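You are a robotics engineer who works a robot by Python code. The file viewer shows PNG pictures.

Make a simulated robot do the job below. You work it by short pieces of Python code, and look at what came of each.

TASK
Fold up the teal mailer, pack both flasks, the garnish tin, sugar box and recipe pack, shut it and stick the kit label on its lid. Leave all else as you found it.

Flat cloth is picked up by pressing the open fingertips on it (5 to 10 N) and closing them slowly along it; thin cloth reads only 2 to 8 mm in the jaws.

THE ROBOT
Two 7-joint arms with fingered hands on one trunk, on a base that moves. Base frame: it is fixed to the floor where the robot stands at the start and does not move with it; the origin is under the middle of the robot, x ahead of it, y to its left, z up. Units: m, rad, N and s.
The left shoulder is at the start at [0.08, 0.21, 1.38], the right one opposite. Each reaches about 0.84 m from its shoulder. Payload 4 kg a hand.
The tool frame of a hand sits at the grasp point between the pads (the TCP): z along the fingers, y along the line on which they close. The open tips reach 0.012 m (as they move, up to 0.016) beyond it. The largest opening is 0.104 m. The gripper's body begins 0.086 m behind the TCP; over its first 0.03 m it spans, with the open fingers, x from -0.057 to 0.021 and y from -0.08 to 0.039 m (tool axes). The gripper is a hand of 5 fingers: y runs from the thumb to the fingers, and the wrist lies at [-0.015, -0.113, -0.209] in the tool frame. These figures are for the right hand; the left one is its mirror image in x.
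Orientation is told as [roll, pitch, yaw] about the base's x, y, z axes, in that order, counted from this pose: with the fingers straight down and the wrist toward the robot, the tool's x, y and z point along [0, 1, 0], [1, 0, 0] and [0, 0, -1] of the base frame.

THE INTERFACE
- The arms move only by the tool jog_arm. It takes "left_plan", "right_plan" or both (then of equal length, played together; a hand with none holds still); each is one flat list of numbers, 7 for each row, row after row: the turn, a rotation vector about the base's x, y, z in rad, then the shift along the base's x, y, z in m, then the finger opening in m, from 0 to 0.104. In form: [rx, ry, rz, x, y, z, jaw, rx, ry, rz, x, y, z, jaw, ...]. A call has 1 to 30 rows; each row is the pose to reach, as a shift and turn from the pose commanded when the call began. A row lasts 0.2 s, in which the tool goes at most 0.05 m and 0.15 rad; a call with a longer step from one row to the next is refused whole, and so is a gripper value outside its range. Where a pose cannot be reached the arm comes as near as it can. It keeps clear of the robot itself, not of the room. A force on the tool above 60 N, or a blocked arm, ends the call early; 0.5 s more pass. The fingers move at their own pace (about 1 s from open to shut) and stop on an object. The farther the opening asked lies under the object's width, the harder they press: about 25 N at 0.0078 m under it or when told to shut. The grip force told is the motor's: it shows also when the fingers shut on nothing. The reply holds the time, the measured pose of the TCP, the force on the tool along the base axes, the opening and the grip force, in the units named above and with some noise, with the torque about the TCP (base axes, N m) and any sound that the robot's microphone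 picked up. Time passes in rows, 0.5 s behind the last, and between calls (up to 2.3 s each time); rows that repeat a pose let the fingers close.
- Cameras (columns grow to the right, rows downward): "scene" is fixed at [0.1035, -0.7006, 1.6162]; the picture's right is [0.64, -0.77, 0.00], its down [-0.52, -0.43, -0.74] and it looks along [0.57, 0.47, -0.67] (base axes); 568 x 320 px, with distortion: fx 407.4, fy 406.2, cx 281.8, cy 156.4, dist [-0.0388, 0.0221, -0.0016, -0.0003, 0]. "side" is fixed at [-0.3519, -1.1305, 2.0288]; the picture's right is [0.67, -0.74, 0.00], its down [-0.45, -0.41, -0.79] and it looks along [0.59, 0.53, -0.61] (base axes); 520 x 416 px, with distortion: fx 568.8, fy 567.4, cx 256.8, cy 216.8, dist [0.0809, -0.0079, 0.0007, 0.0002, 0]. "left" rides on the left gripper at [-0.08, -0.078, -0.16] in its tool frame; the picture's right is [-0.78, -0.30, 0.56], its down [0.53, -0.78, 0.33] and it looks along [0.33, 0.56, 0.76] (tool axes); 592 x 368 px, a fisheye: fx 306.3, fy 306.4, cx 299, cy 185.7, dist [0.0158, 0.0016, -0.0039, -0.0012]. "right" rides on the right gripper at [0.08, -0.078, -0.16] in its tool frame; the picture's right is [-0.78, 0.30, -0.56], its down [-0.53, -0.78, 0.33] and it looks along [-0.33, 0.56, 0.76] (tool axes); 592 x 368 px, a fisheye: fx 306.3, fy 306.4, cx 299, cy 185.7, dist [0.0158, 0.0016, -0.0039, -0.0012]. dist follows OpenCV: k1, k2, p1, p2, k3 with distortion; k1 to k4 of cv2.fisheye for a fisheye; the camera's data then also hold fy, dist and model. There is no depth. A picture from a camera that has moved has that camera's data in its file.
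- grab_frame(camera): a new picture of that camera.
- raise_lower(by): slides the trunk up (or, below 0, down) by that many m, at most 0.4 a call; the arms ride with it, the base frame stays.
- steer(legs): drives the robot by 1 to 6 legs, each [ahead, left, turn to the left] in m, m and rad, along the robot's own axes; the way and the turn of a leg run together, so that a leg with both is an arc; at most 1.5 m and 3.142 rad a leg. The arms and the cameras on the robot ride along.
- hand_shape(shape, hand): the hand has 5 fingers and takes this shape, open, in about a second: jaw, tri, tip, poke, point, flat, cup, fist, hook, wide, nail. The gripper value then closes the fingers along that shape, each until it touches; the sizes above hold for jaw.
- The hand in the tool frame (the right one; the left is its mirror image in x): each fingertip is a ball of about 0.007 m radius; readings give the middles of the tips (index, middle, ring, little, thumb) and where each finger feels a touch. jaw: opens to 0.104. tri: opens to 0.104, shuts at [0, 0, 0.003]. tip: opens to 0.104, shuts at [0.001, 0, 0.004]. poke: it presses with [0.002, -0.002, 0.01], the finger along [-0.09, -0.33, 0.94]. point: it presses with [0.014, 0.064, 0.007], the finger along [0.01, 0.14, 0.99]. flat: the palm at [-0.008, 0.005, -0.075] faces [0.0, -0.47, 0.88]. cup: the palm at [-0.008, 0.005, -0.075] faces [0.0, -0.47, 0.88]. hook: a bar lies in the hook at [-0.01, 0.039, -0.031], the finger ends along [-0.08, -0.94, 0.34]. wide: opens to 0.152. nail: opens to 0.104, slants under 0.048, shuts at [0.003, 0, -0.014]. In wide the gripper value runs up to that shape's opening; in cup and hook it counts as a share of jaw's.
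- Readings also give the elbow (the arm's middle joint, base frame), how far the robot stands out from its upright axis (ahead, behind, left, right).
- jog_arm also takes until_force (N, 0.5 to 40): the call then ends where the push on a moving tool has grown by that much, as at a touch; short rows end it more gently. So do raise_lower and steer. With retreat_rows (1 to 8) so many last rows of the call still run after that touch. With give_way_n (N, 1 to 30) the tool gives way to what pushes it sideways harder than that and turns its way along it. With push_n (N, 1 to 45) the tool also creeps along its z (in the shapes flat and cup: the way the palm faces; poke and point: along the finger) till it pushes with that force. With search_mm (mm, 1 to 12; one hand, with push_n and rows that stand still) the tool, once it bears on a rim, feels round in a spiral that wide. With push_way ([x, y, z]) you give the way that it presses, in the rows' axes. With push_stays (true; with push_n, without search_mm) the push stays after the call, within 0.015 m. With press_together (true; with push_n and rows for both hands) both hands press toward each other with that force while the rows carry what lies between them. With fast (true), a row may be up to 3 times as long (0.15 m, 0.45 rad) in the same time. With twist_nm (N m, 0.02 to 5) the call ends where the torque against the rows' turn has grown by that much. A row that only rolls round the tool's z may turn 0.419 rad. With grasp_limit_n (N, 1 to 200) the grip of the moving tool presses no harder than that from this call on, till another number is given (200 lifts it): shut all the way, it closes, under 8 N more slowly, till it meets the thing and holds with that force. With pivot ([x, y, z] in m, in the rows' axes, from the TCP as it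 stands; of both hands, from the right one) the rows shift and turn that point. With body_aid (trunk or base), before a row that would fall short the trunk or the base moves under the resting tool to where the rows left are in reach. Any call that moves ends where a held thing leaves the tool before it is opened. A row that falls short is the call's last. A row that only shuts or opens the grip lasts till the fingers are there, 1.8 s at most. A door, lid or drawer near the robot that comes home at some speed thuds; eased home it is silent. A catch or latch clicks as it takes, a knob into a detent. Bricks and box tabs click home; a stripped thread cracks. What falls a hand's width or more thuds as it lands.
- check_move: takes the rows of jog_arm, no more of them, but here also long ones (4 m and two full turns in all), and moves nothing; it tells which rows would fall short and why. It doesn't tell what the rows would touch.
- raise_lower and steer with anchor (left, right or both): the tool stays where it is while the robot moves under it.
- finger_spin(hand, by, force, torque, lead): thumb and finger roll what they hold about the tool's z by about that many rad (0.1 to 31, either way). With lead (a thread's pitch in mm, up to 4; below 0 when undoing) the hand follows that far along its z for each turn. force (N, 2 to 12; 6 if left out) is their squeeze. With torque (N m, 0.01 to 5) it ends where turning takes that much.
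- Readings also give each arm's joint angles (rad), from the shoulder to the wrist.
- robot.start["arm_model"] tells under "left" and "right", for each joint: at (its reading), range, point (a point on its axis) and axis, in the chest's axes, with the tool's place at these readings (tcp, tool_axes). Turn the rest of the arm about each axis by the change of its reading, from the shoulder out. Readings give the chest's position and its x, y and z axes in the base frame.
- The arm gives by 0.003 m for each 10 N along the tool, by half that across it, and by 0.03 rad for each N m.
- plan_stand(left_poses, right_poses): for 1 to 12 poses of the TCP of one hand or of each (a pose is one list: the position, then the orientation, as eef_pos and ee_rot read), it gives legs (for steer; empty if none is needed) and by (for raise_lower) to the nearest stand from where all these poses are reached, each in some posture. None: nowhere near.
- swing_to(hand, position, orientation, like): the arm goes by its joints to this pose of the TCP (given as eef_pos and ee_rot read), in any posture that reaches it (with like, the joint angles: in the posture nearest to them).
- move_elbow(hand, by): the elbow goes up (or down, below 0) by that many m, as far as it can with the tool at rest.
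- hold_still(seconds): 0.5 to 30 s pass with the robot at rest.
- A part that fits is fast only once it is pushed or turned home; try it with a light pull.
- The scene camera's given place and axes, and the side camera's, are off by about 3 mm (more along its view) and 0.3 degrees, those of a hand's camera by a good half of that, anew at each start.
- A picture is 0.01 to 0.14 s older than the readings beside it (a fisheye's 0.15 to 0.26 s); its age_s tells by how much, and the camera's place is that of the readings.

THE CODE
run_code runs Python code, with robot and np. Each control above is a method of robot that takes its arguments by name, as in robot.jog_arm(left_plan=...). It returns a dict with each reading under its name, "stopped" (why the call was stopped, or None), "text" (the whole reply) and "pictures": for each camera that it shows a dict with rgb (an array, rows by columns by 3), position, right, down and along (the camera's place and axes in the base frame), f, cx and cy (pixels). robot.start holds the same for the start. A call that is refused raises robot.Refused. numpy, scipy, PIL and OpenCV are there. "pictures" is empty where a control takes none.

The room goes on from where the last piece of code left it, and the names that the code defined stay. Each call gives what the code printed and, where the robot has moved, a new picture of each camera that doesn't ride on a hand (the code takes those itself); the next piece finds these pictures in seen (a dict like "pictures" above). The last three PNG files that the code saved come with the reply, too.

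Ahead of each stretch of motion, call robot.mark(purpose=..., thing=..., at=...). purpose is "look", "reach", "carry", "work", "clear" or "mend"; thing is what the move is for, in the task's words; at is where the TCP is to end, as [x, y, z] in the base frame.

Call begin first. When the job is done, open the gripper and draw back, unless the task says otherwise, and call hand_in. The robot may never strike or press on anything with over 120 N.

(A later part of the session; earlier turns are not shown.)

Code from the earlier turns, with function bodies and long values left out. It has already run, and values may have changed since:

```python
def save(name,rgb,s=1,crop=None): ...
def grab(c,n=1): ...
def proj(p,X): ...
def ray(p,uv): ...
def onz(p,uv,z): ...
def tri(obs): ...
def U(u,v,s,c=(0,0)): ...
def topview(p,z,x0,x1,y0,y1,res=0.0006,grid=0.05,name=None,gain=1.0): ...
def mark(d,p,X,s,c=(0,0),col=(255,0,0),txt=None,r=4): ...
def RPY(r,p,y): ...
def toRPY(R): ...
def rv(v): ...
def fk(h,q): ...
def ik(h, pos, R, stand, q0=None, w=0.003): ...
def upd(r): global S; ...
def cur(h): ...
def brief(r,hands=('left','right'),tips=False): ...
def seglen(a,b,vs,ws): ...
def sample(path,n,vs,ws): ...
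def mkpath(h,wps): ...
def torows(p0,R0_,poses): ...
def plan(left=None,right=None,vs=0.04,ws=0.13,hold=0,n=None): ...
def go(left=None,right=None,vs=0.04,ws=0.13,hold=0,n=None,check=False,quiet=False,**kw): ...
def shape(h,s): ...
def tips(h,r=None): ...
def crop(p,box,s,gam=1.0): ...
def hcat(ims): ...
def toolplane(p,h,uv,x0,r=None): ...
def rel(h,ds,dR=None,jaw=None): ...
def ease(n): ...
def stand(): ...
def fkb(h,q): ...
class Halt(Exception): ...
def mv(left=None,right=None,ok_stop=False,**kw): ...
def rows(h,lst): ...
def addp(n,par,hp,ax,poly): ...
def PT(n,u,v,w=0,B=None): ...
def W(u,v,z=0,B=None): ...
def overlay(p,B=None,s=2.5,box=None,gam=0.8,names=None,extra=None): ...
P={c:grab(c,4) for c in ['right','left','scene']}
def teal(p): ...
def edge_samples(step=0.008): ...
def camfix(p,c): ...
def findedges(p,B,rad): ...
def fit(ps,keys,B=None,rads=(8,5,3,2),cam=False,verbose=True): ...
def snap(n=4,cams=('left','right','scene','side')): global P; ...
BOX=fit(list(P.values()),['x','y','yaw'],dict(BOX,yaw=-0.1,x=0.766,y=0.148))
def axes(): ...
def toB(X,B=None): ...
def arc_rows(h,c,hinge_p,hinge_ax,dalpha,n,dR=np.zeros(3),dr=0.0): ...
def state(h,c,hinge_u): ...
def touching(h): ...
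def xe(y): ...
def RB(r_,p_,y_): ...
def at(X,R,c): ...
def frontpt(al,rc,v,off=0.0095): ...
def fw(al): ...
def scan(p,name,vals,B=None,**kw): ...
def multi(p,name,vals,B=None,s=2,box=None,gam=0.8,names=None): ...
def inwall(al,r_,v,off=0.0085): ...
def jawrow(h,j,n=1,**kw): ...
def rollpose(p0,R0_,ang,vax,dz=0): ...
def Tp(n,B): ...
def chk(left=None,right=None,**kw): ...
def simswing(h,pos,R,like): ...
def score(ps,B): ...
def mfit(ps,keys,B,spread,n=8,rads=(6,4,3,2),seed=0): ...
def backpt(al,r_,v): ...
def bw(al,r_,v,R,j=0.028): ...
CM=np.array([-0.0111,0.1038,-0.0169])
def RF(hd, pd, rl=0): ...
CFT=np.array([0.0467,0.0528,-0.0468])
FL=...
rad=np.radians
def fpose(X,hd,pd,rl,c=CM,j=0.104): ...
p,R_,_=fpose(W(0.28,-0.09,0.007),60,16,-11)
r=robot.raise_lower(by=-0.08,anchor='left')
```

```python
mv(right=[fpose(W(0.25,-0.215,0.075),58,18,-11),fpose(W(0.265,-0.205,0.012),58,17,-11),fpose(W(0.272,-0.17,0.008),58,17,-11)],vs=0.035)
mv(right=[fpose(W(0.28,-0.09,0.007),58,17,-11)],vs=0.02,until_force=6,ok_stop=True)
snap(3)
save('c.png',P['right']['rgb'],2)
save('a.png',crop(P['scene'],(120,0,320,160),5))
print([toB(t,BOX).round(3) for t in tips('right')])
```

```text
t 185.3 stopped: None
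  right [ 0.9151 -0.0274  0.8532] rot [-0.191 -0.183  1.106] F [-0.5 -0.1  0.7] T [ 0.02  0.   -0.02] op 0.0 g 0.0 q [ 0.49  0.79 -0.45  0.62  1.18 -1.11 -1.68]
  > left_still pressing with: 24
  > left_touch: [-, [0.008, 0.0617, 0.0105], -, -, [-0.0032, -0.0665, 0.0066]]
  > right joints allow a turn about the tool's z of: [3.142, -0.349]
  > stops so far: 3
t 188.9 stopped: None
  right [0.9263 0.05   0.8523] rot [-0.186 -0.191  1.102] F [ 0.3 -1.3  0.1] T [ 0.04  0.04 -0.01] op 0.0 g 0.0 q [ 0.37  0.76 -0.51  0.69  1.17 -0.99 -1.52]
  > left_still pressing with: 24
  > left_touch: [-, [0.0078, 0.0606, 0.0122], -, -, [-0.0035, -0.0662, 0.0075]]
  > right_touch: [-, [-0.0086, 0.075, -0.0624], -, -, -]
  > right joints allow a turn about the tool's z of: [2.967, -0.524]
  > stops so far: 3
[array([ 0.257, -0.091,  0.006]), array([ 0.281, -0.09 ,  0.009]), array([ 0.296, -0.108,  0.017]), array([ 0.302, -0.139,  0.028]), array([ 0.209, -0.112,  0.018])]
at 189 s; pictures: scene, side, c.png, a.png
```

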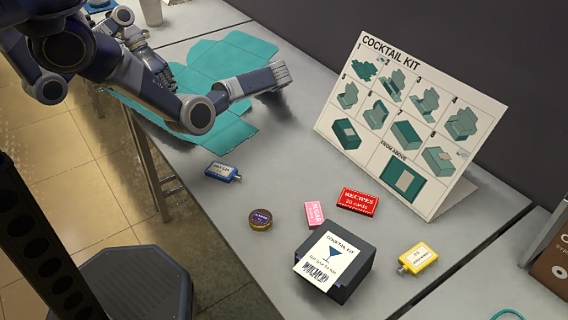

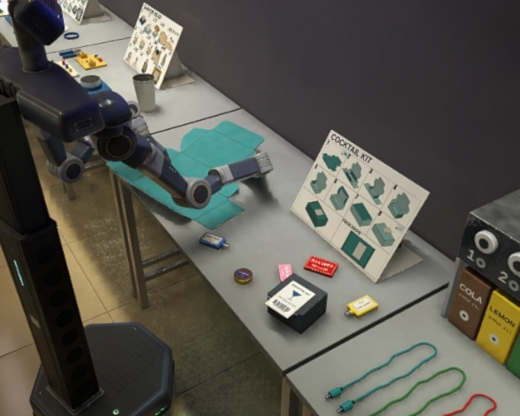

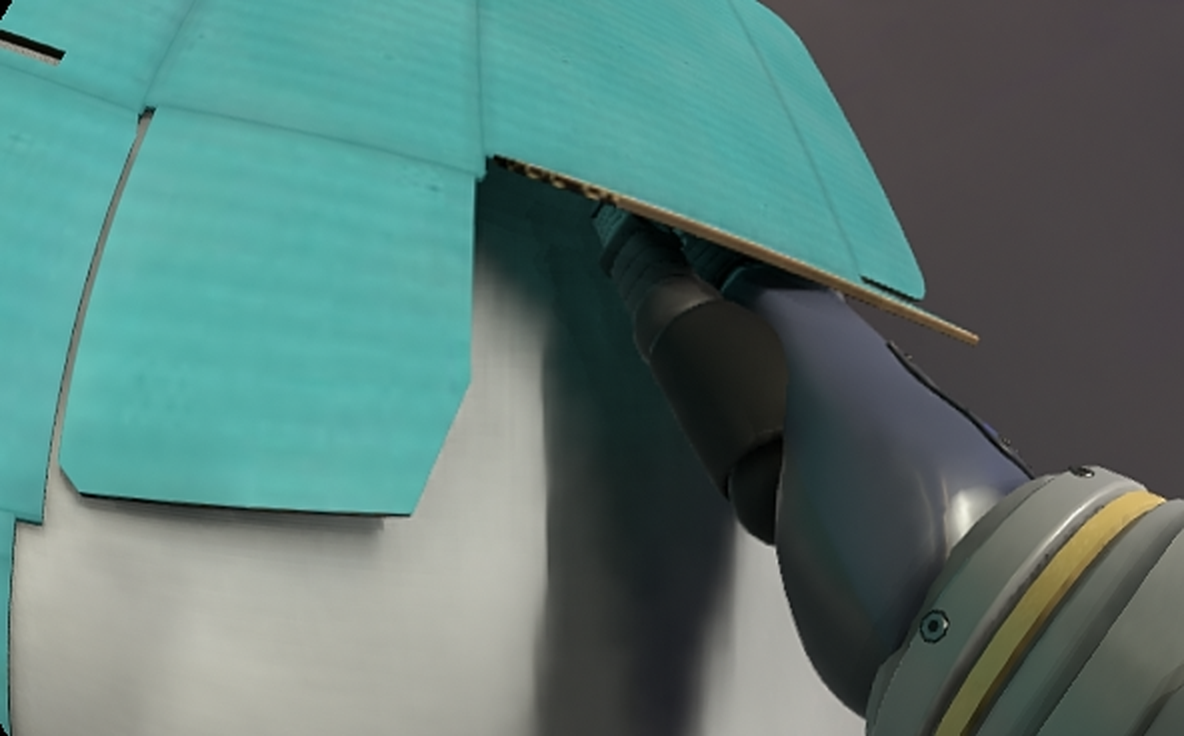

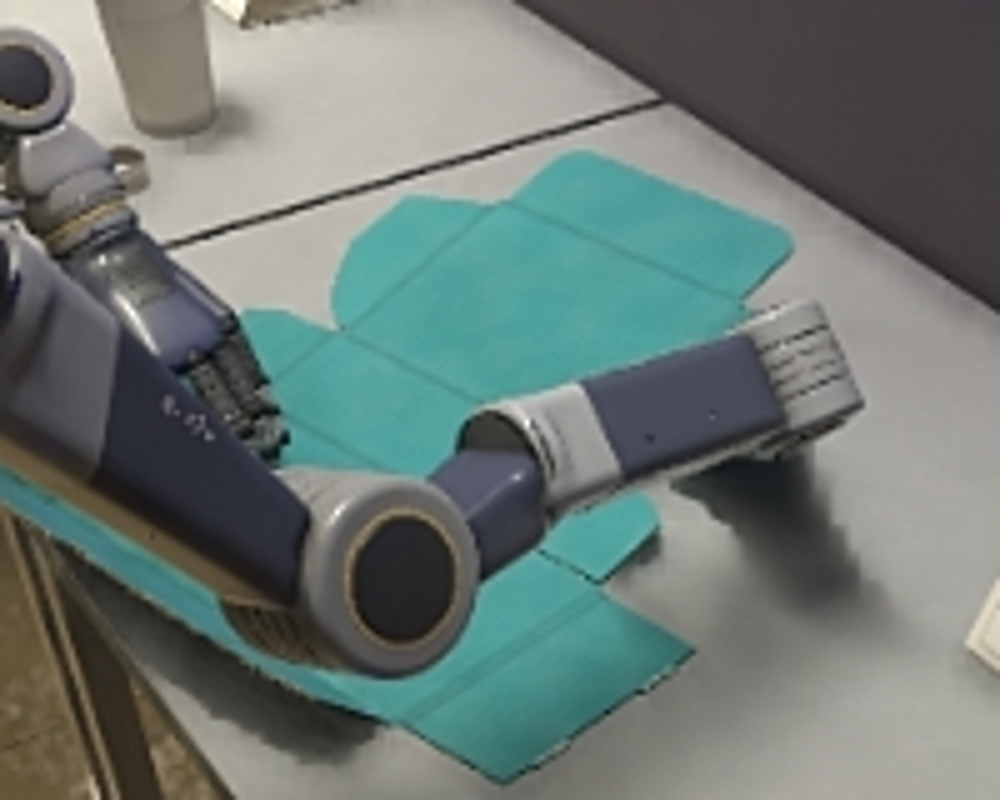

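```python
def lidpose(th,r_,v,hd,pd,rl,c=CFT,off=0.009):
    t=rad(th); X=W(0.0805+r_*np.cos(t)+off*np.sin(t), v, r_*np.sin(t)-off*np.cos(t))
    return fpose(X,hd,pd,rl,c)
wp=[lidpose(20,0.14,-0.10,64,8,-13),lidpose(32,0.145,-0.088,70,3,-17),lidpose(46,0.15,-0.082,75,0,-22),lidpose(60,0.15,-0.08,78,0,-25),lidpose(76,0.15,-0.08,80,0,-25)]
for w_ in wp: print([toB(w_[0]+w_[1]@c,BOX).round(3) for c in (FL[0],FL[1],FL[4])])
robot.mark(purpose='work',thing='mailer back wall',at=wp[-1][0].tolist())
mv(right=wp,vs=0.016,ws=0.08)
snap(3)
save('c.png',P['right']['rgb'],2)
save('a.png',crop(P['scene'],(100,0,300,160),5))
```

```text
[array([ 0.269, -0.072,  0.037]), array([ 0.292, -0.07 ,  0.042]), array([ 0.215, -0.1  ,  0.039])]
[array([ 0.258, -0.055,  0.073]), array([ 0.281, -0.05 ,  0.081]), array([ 0.208, -0.088,  0.069])]
[array([ 0.237, -0.044,  0.112]), array([ 0.258, -0.038,  0.121]), array([ 0.191, -0.082,  0.102])]
[array([ 0.207, -0.04 ,  0.137]), array([ 0.227, -0.032,  0.148]), array([ 0.163, -0.08 ,  0.125])]
[array([ 0.168, -0.038,  0.155]), array([ 0.187, -0.03 ,  0.166]), array([ 0.126, -0.08 ,  0.143])]
t 192.4 stopped: None
  right [0.8867 0.1128 0.9864] rot [-0.486 -0.439  1.613] F [ 2.1  0.7 -1. ] T [-0.07  0.02 -0.07] op 0.0 g 0.2 q [ 0.43  0.67 -0.43  1.08  1.39 -1.32 -1.8 ]
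  > left_still pressing with: 24
  > left_touch: [-, [0.0082, 0.0618, 0.011], -, -, [-0.003, -0.0656, 0.0069]]
  > right_touch: [-, -, -, -, [0.0466, 0.055, -0.0509]]
  > right joints allow a turn about the tool's z of: [4.887, -1.745]
  > stops so far: 3
at 193 s; pictures: scene, side, c.png, a.png
```

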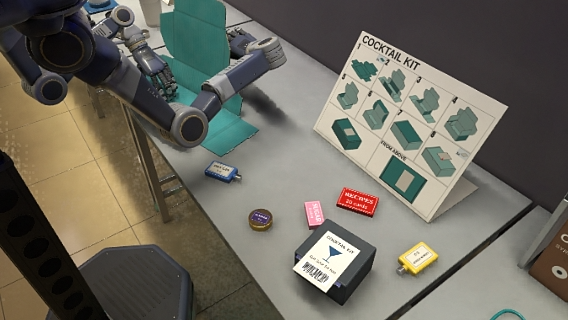

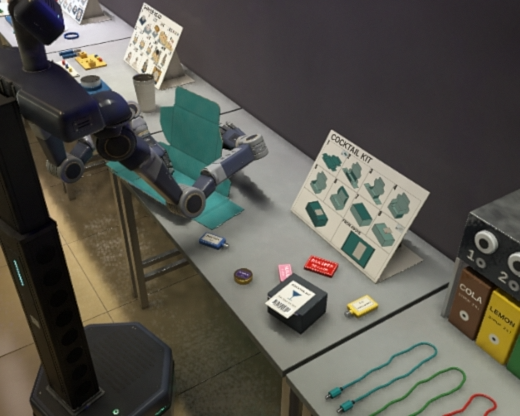

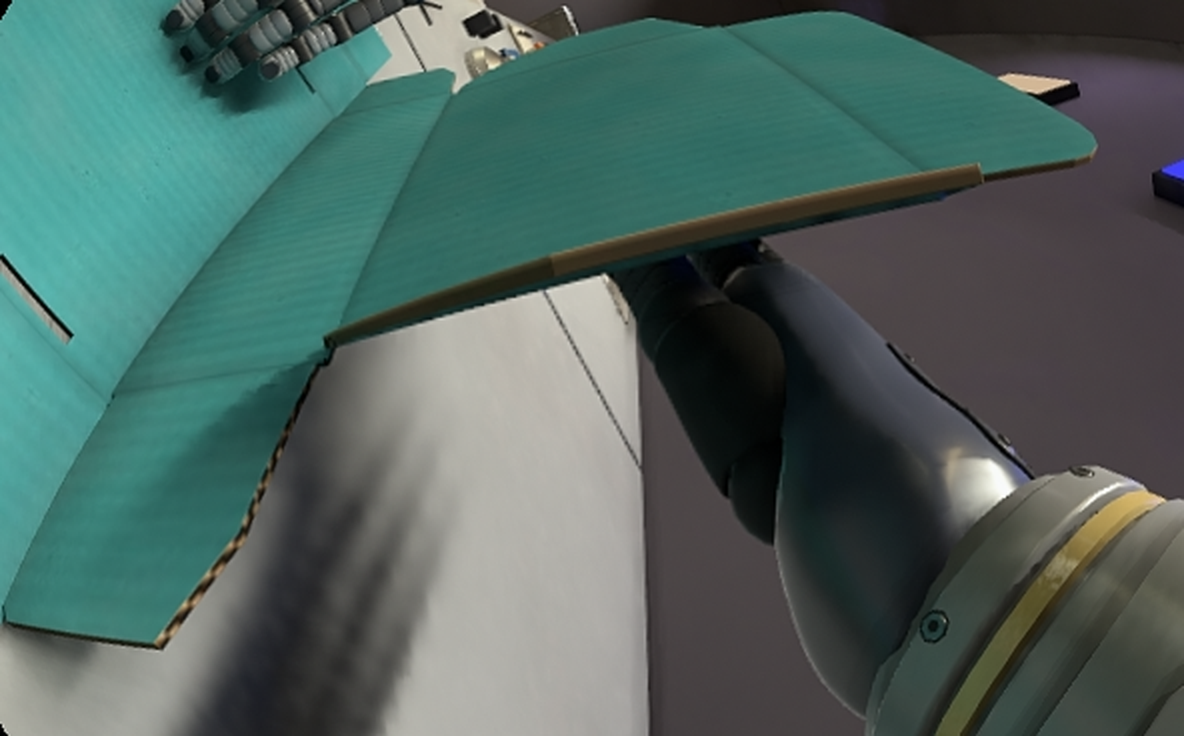

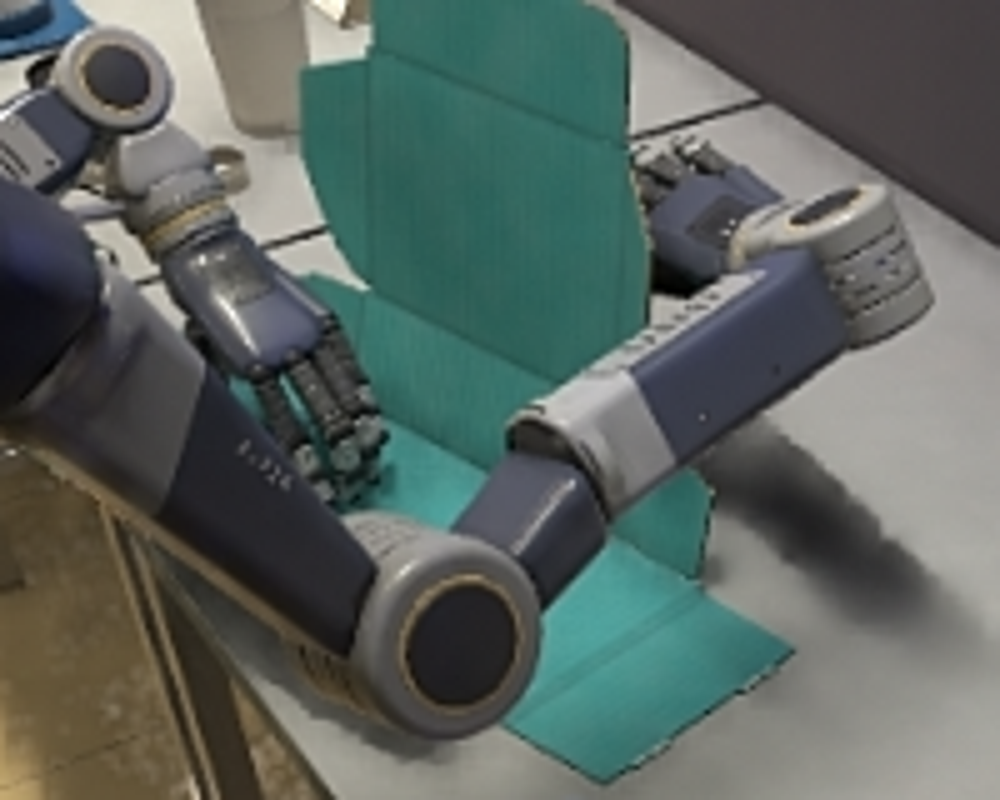

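```python
B0=dict(BOX,x=0.6995,y=0.231,yaw=-0.019,B=62,Lid=25,WR=35)
B1=mfit([P['right'],P['scene'],P['side']],['B','Lid','WR','T','x','y','yaw'],B0,{'B':8,'Lid':8,'WR':5,'T':2,'x':0.002,'y':0.002,'yaw':0.005})
print(B1)
Bx=B1[0] if isinstance(B1,tuple) else B1
save('c.png',overlay(P['right'],Bx,2))
save('a.png',overlay(P['scene'],Bx,5,(100,0,300,160)))
```

```text
358 {'B': 71.6009, 'Lid': 5.4411, 'WR': 35.8262, 'T': 3.036, 'x': 0.6968, 'y': 0.2292, 'yaw': -0.0116}
{'x': 0.6967954847138459, 'y': 0.22917287196630023, 'yaw': -0.011592829808341861, 'F': 41, 'B': 71.60086918429747, 'Lid': 5.441130118931692, 'WR': 35.82619820585304, 'T': 3.035959713426889}
at 193 s; pictures: c.png, a.png
```

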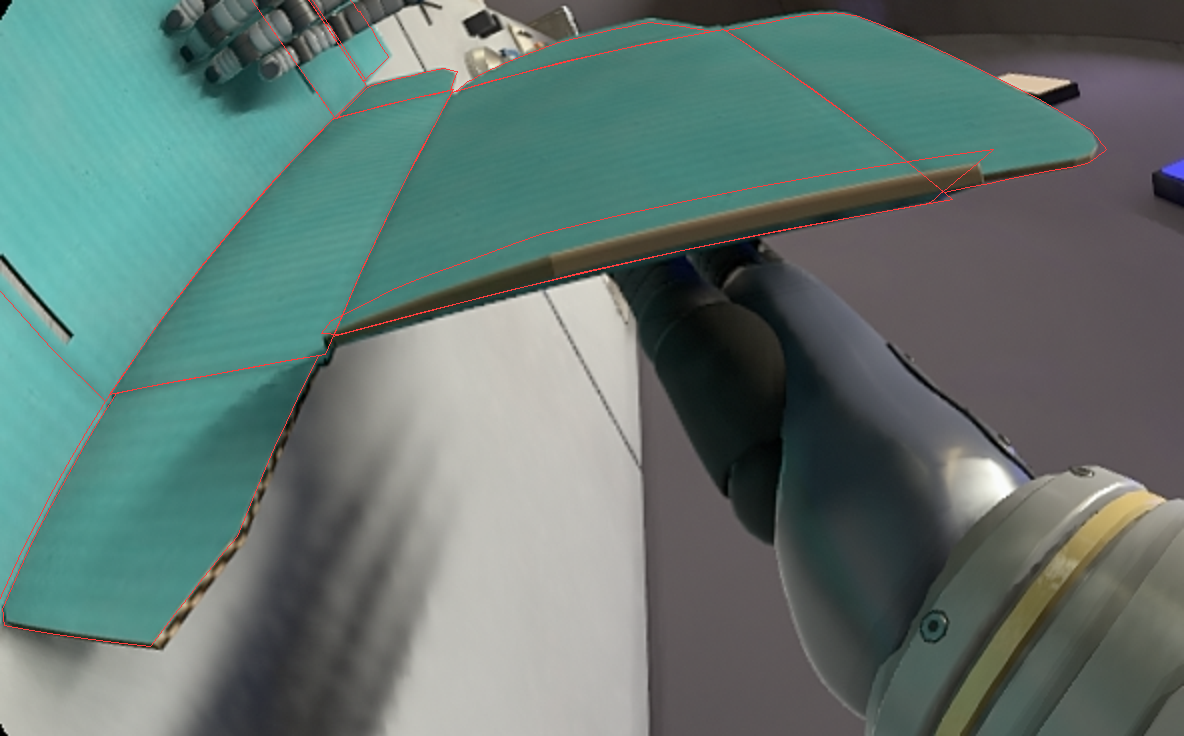

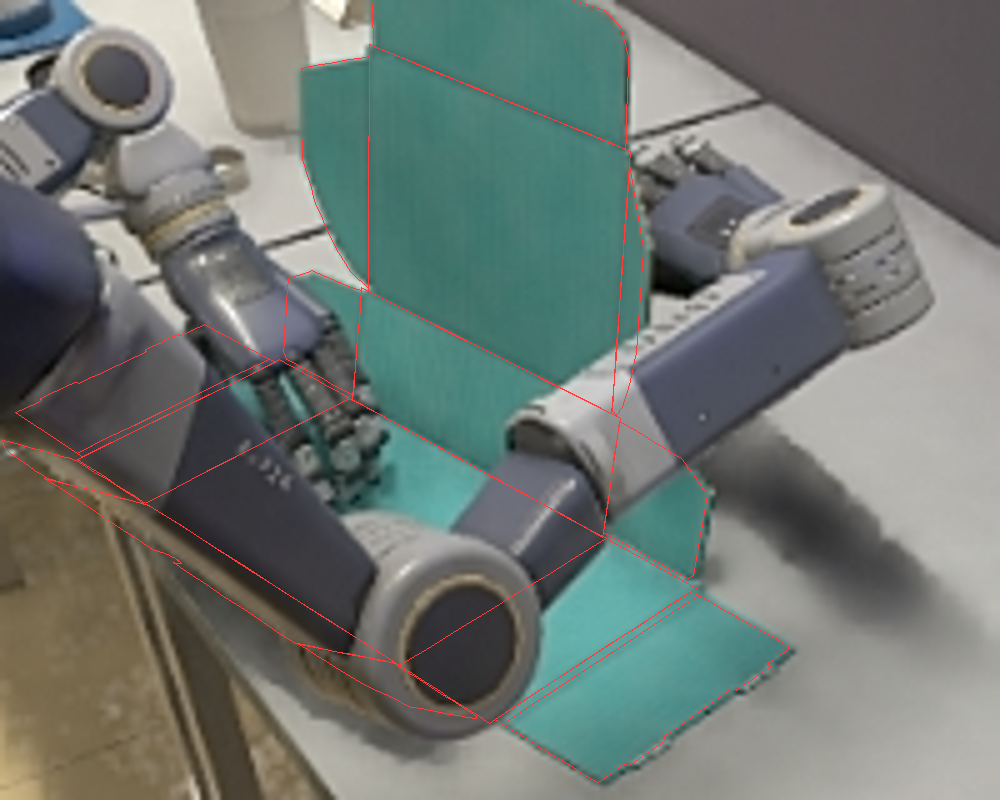

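```python
BOX=dict(Bx); BOX.update(x=0.6985,y=0.230,yaw=-0.015)
pl,Rl=cur('left')
from scipy.spatial.transform import Rotation as Rr
Rl2=Rr.from_rotvec([0.08,0,0]).as_matrix()@RB(0,-0.03,-np.pi/2)
CLM=np.array([0.0107,0.0585,0.0035])
pl2=at(W(0.0,0.243,0.0065+0.004),Rl2,CLM)
print(pl,pl2)
robot.mark(purpose='work',thing='mailer back wall',at=lidpose(36,0.15,-0.085,72,2,-19)[0].tolist())
mv(right=[lidpose(56,0.15,-0.08,77,0,-24),lidpose(36,0.15,-0.085,72,2,-19)],vs=0.03)
robot.mark(purpose='reach',thing='mailer left side panel (hold)',at=pl2.tolist())
mv(left=[(pl+[0,0.005,0.022],Rl,0.104),(pl2+[0,-0.02,0.018],Rl2,0.104),(pl2,Rl2,0.104)],vs=0.04)
r=robot.jog_arm(left_plan=[0,0,0,0,0,0,0.104]*5,push_n=30,push_stays=True); upd(r); brief(r)
snap(3)
save('a.png',overlay(P['scene'],dict(BOX,B=35,Lid=0),5,(100,0,300,160)))
save('c.png',P['left']['rgb'],2)
```

```text
[0.6923 0.3169 0.8938] [0.6923 0.5314 0.8999]
t 194.1 stopped: None
  right [0.9574 0.0976 0.9184] rot [-0.367 -0.432  1.435] F [ 1.1  0.1 -0.9] T [-0.02  0.02 -0.01] op 0.0 g 0.0 q [ 0.26  0.91 -0.34  0.45  1.46 -1.16 -2.01]
  > left_still pressing with: 24
  > left_touch: [-, [0.0079, 0.0623, 0.0108], -, -, [-0.0029, -0.0655, 0.0065]]
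  > right_touch: [[0.0144, 0.0388, -0.0806], -, -, -, -]
  > right joints allow a turn about the tool's z of: [3.665, -0.349]
  > stops so far: 3
t 195.9 stopped: None
  left [0.6893 0.5305 0.8935] rot [-0.01   0.037 -1.585] F [-0.6 -3.7 13.4] T [-0.96 -0.08 -0.05] op 0.103 g 0.1 q [ 0.73  0.46 -0.29  1.34  0.73 -2.01 -1.83]
  > left_touch: [[-0.0055, 0.058, 0.0094], [0.011, 0.0729, 0.0072], -, -, -]
  > right_touch: [[0.014, 0.0443, -0.0784], -, -, -, -]
  > left joints allow a turn about the tool's z of: [1.92, -3.316]
  > stops so far: 3
t 197.4 stopped: None
  left [0.6901 0.5273 0.8925] rot [ 0.002 -0.004 -1.594] F [-1.1 -7.6 29.7] T [-2.14 -0.24 -0.16] op 0.0969 g 0.0 q [ 0.73  0.47 -0.28  1.3   0.76 -2.   -1.86]
  right [0.9578 0.0958 0.9175] rot [-0.367 -0.434  1.435] F [ 0.4  0.4 -0.4] T [ 0.02  0.01 -0.01] op 0.0 g 0.0 q [ 0.26  0.91 -0.35  0.45  1.46 -1.16 -2.01]
  > left_mean force: [-1.11, -5.81, 25.35]
  > left_still pressing with: 30
  > left_touch: [[-0.006, 0.0579, 0.0088], [0.0095, 0.0696, 0.009], -, -, -]
  > right_mean force: [0.22, -0.12, -0.26]
  > right_touch: [[0.0146, 0.0445, -0.0777], -, -, -, -]
  > left joints allow a turn about the tool's z of: [1.92, -3.491]
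  > stops so far: 3
at 198 s; pictures: scene, side, a.png, c.png
```

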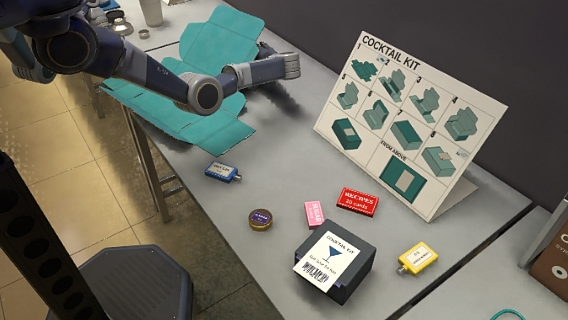

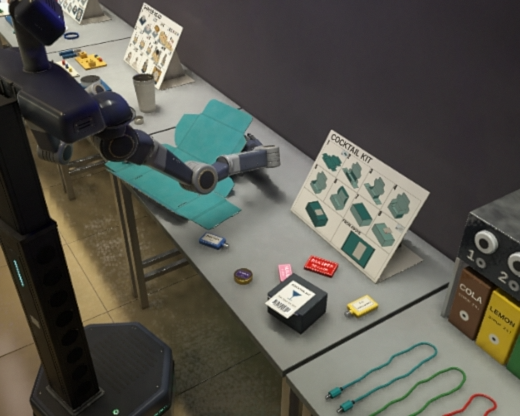

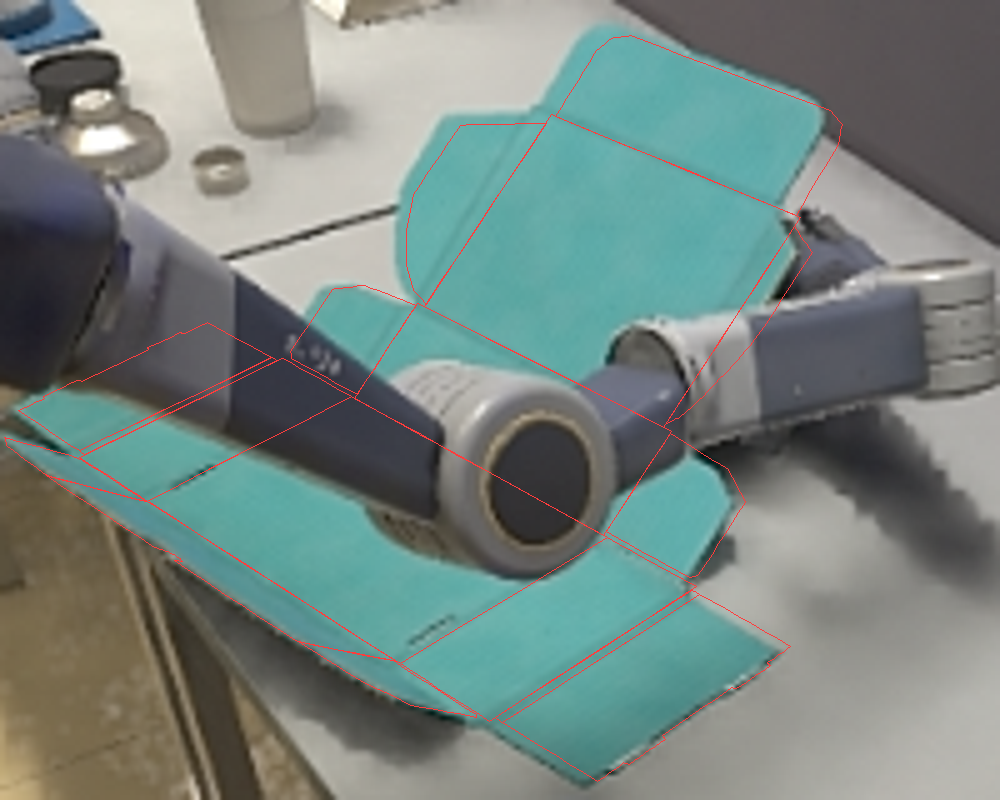

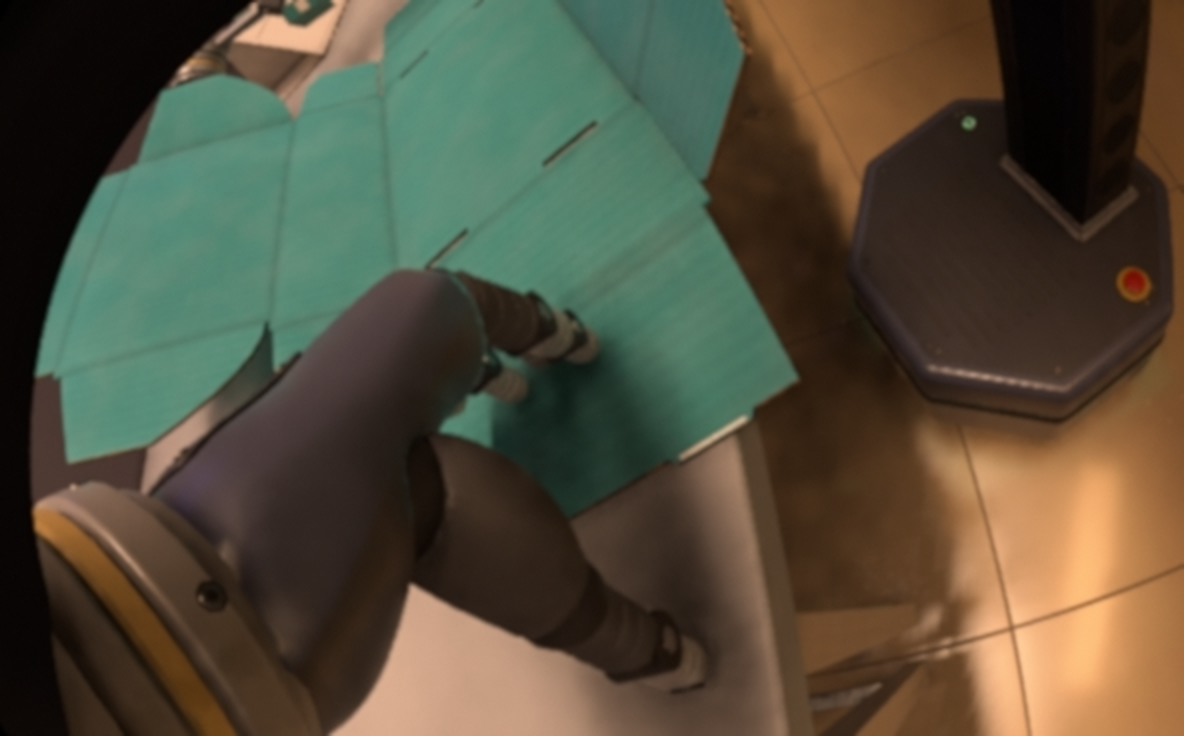

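```python
B1=mfit([P['left'],P['scene'],P['side']],['B','Lid','F','x','y','yaw'],dict(BOX,B=38,Lid=1,T=1,x=0.692),{'B':3,'Lid':2,'F':3,'x':0.004,'y':0.003,'yaw':0.015},n=5)
BOX=dict(B1)
wp=[lidpose(56,0.15,-0.08,77,0,-24),lidpose(76,0.15,-0.08,80,0,-25),lidpose(96,0.15,-0.08,82,2,-22),lidpose(116,0.148,-0.08,83,4,-16)]
wp2=[lidpose(135,0.145,-0.08,84,6,-10),lidpose(150,0.142,-0.08,84,8,-5),lidpose(162,0.14,-0.08,84,8,-3)]
print(chk(right=wp+wp2,vs=0.03))
robot.mark(purpose='work',thing='mailer back wall',at=wp2[-1][0].tolist())
mv(right=wp,vs=0.02,ws=0.08)
snap(2)
save('a.png',overlay(P['scene'],dict(BOX,B=113,Lid=5),4,(60,0,300,180)))
save('c.png',P['left']['rgb'],2)
```

```text
330 {'B': 34.9052, 'Lid': 4.8137, 'F': 43.6874, 'x': 0.6918, 'y': 0.2335, 'yaw': -0.0197}
12 rows: every row is in reach
True
t 201.1 stopped: None
  right [0.7739 0.1194 0.9724] rot [-0.303 -0.4    1.585] F [ 1.1 -0.8  0.9] T [0.09 0.15 0.01] op 0.0 g 0.0 q [ 0.56  0.41 -0.48  1.47  1.24 -1.52 -1.56]
  > left_still pressing with: 30
  > left_touch: [-, [0.0089, 0.0617, 0.011], -, -, -]
  > right_touch: [-, -, -, -, [0.0511, 0.0618, -0.0484]]
  > right joints allow a turn about the tool's z of: [3.142, -2.269]
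  > stops so far: 3
at 201 s; pictures: scene, side, a.png, c.png
```

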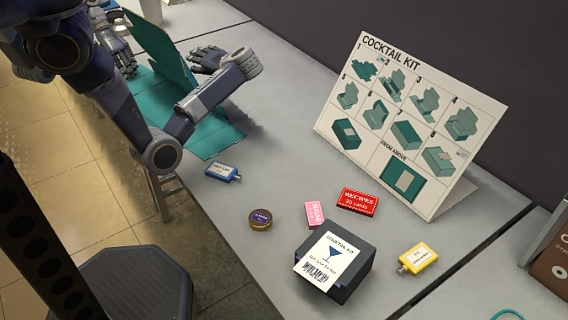

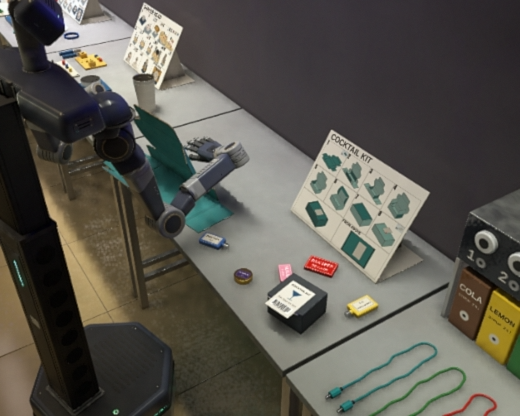

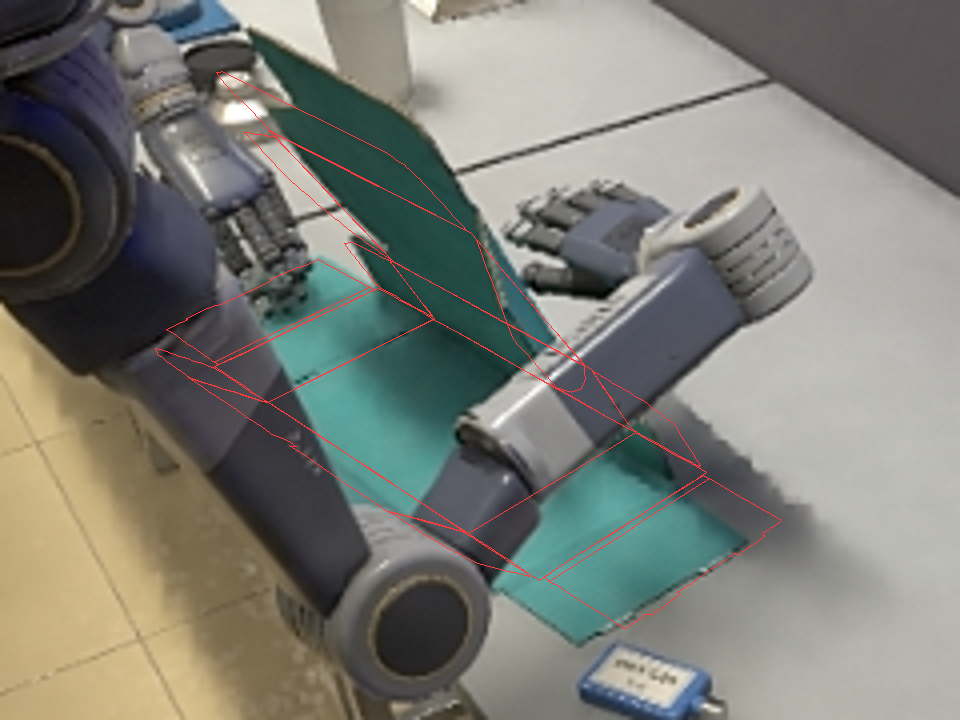

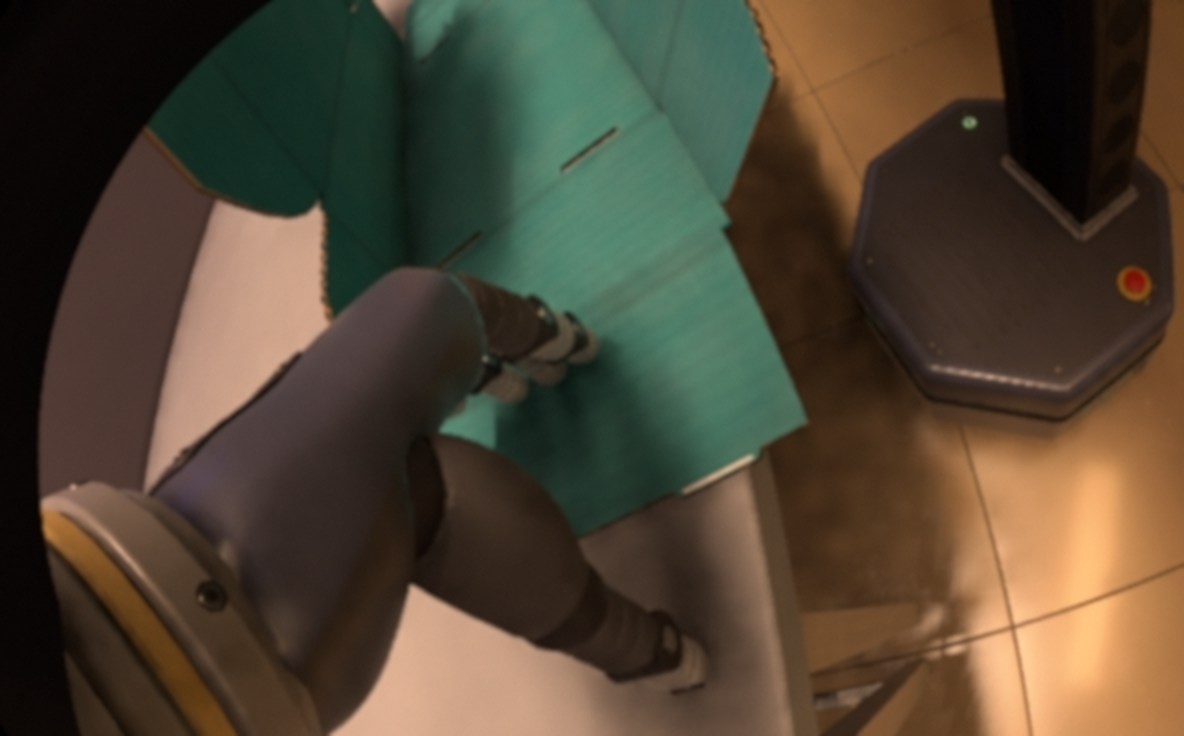

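```python
snap(3)
B1=mfit([P['left'],P['right'],P['scene'],P['side']],['B','Lid','F','x','y','yaw'],dict(BOX,B=104,Lid=5,x=0.672,y=0.24,yaw=-0.1),{'B':3,'Lid':2,'F':3,'x':0.005,'y':0.004,'yaw':0.02},n=6)
save('a.png',overlay(P['scene'],B1,4,(60,0,300,180)))
save('c.png',overlay(P['right'],B1,2))
print([toB(t,B1).round(3) for t in tips('right')],[toB(t,B1).round(3) for t in tips('left')])
```

```text
403 {'B': 104.2669, 'Lid': 6.1322, 'F': 42.1225, 'x': 0.6791, 'y': 0.2439, 'yaw': -0.0854}
[array([ 0.078, -0.038,  0.145]), array([ 0.099, -0.027,  0.151]), array([ 0.121, -0.037,  0.158]), array([ 0.141, -0.063,  0.165]), array([ 0.047, -0.082,  0.141])] [array([-0.015,  0.224,  0.008]), array([0.002, 0.225, 0.007]), array([0.019, 0.225, 0.012]), array([0.034, 0.229, 0.029]), array([-0.017,  0.342,  0.009])]
at 201 s; pictures: a.png, c.png
```

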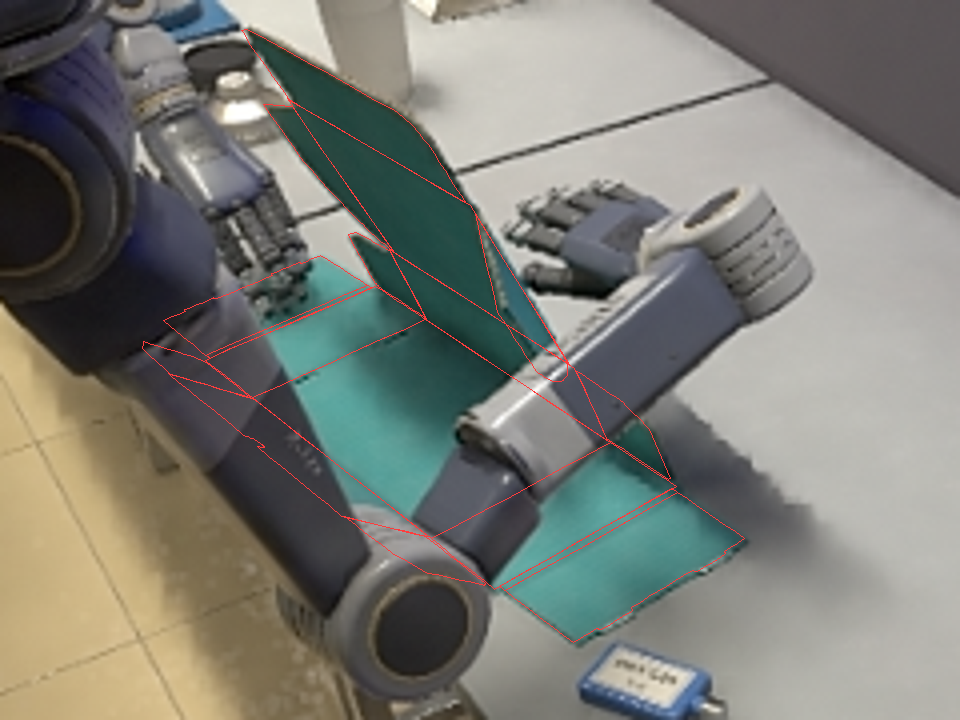

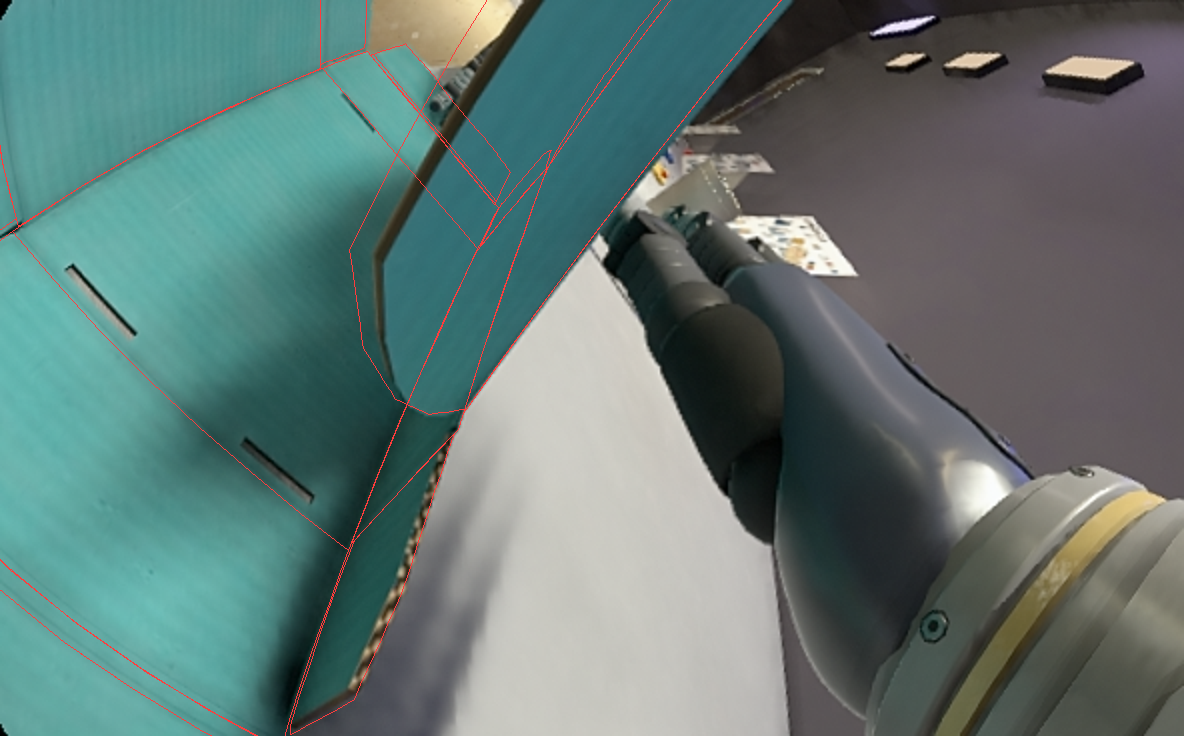

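```python
BOX=dict(B1); BOX['WR']=30
wp2=[lidpose(120,0.137,-0.075,81,4,-14),lidpose(135,0.128,-0.072,81,6,-10),lidpose(149,0.121,-0.07,81,8,-6),lidpose(161,0.116,-0.07,81,8,-4)]
print([toB(wp2[-1][0]+wp2[-1][1]@c,BOX).round(3) for c in FL])
robot.mark(purpose='work',thing='mailer back wall',at=wp2[-1][0].tolist())
mv(right=wp2,vs=0.016,ws=0.08,hold=2)
snap(3)
B1=mfit([P['left'],P['right'],P['scene'],P['side']],['B','Lid','x','y','yaw'],dict(BOX,B=158,Lid=5),{'B':3,'Lid':2,'x':0.005,'y':0.004,'yaw':0.02},n=5)
save('a.png',overlay(P['scene'],B1,4,(60,0,300,180)))
save('c.png',overlay(P['right'],B1,2))
save('b.png',overlay(P['left'],B1,2))
```

```text
[array([ 0.014, -0.026,  0.038]), array([ 0.036, -0.016,  0.04 ]), array([ 0.056, -0.03 ,  0.034]), array([ 0.077, -0.057,  0.041]), array([-0.026, -0.07 ,  0.046])]
t 203.8 stopped: None
  right [0.6906 0.1349 0.8753] rot [-0.057 -0.371  1.445] F [ 1.6 -1.7 12.2] T [ 0.8   0.45 -0.12] op 0.0 g 0.1 q [ 0.61  0.14 -0.48  1.48  1.08 -1.53 -1.58]
  > left_mean force: [-0.95, -8.99, 30.08]
  > left_still pressing with: 30
  > left_touch: [-, [0.0092, 0.0622, 0.0102], -, -, -]
  > right_mean force: [1.69, -1.04, 12.34]
  > right_touch: [[0.0119, 0.0977, -0.024], -, -, -, [0.0453, 0.0576, -0.0412]]
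  > right joints allow a turn about the tool's z of: [1.396, -2.618]
  > stops so far: 3
328 {'B': 152.7061, 'Lid': 20.0783, 'x': 0.6774, 'y': 0.2482, 'yaw': -0.0898}
at 204 s; pictures: scene, side, a.png, c.png, b.png
```

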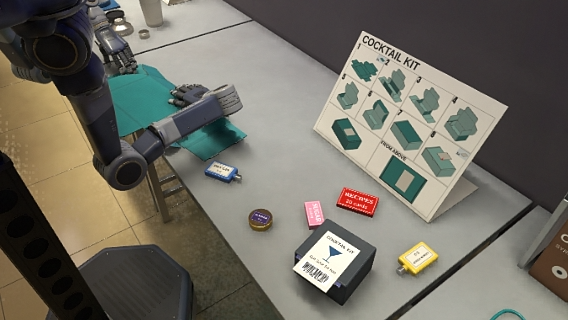

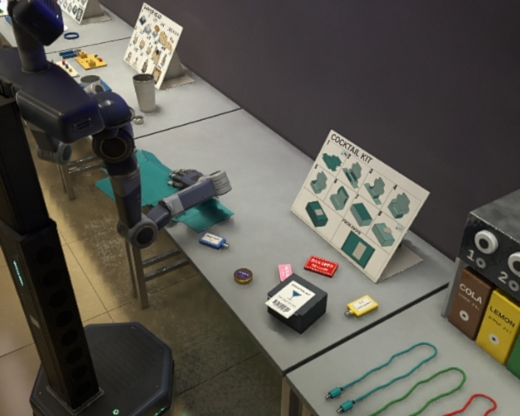

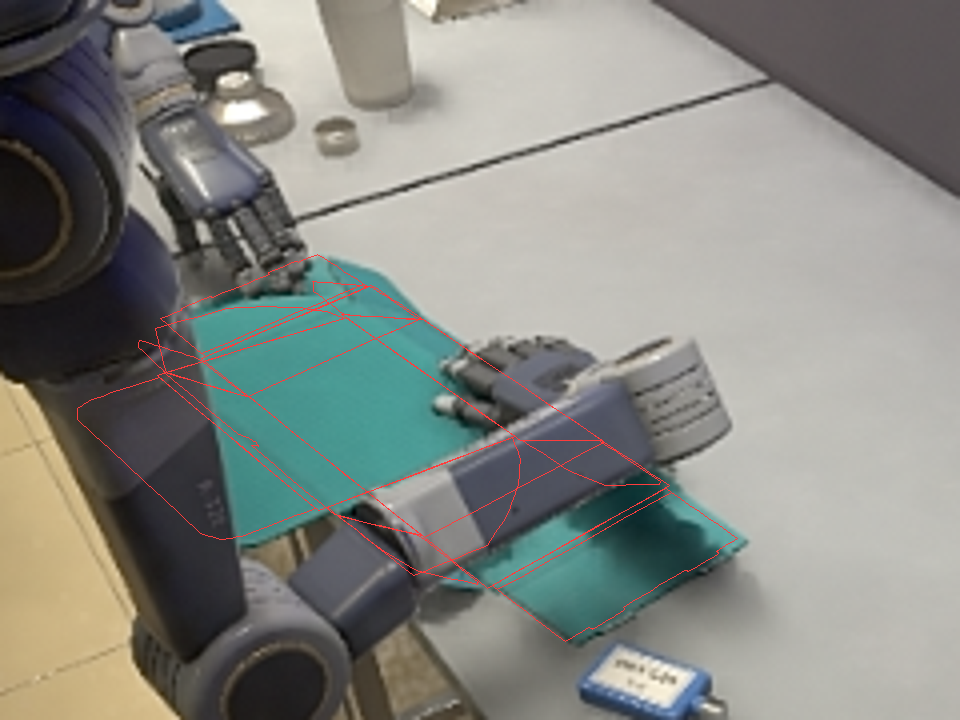

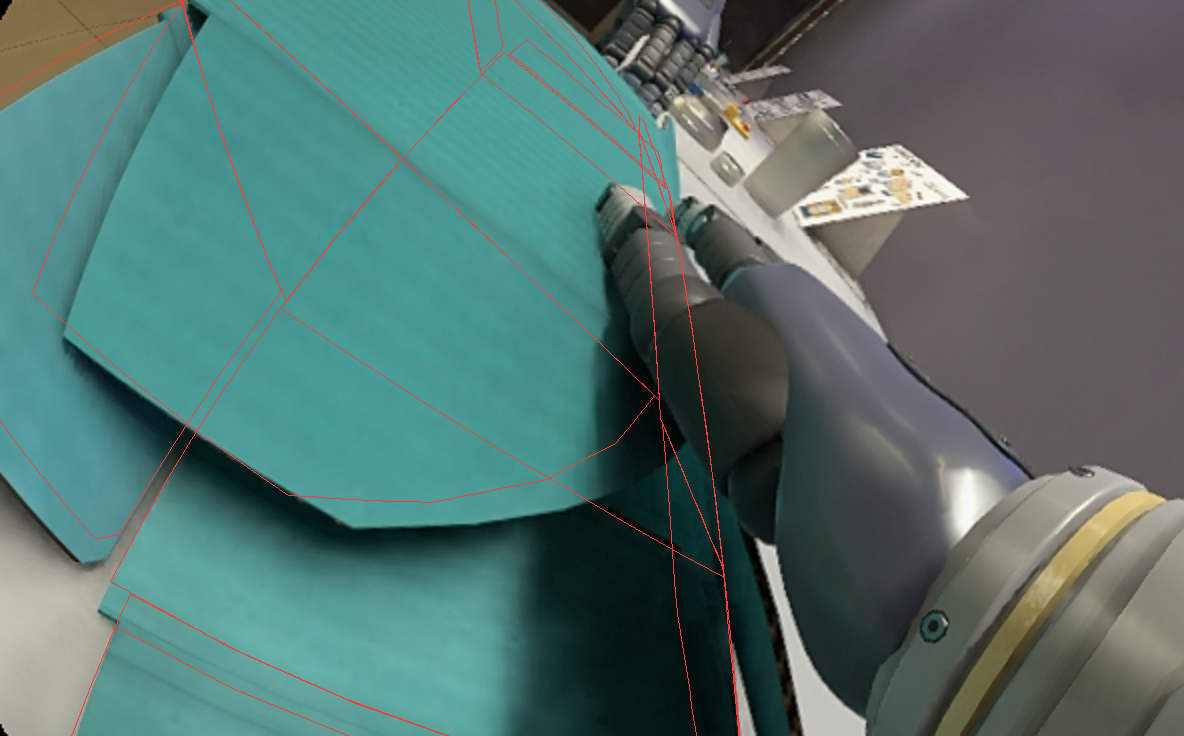

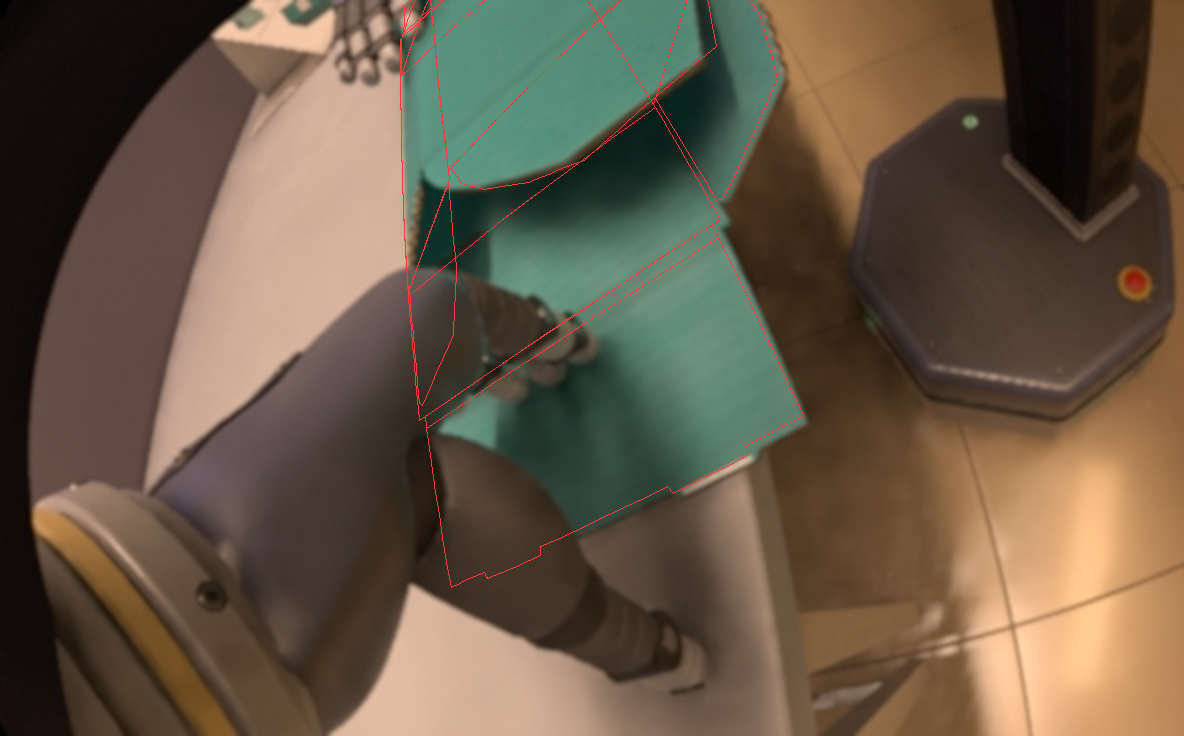

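```python
B1=mfit([P['left'],P['right'],P['scene'],P['side']],['B','Lid','WR','F','x','y','yaw'],dict(BOX,B=138,Lid=40,x=0.679,y=0.245),{'B':5,'Lid':6,'WR':4,'F':2,'x':0.002,'y':0.002,'yaw':0.005},n=8)
save('a.png',overlay(P['scene'],B1,4,(60,0,300,180)))
save('c.png',overlay(P['right'],B1,2))
save('b.png',overlay(P['left'],B1,2))
print([toB(t,B1).round(3) for t in tips('right')])
```

```text
398 {'B': 140.7522, 'Lid': 39.4394, 'WR': -2.8093, 'F': 31.7428, 'x': 0.6809, 'y': 0.2447, 'yaw': -0.1085}
[array([ 0.009, -0.026,  0.053]), array([ 0.032, -0.017,  0.05 ]), array([ 0.054, -0.027,  0.052]), array([ 0.075, -0.053,  0.056]), array([-0.021, -0.071,  0.056])]
at 204 s; pictures: a.png, c.png, b.png
```

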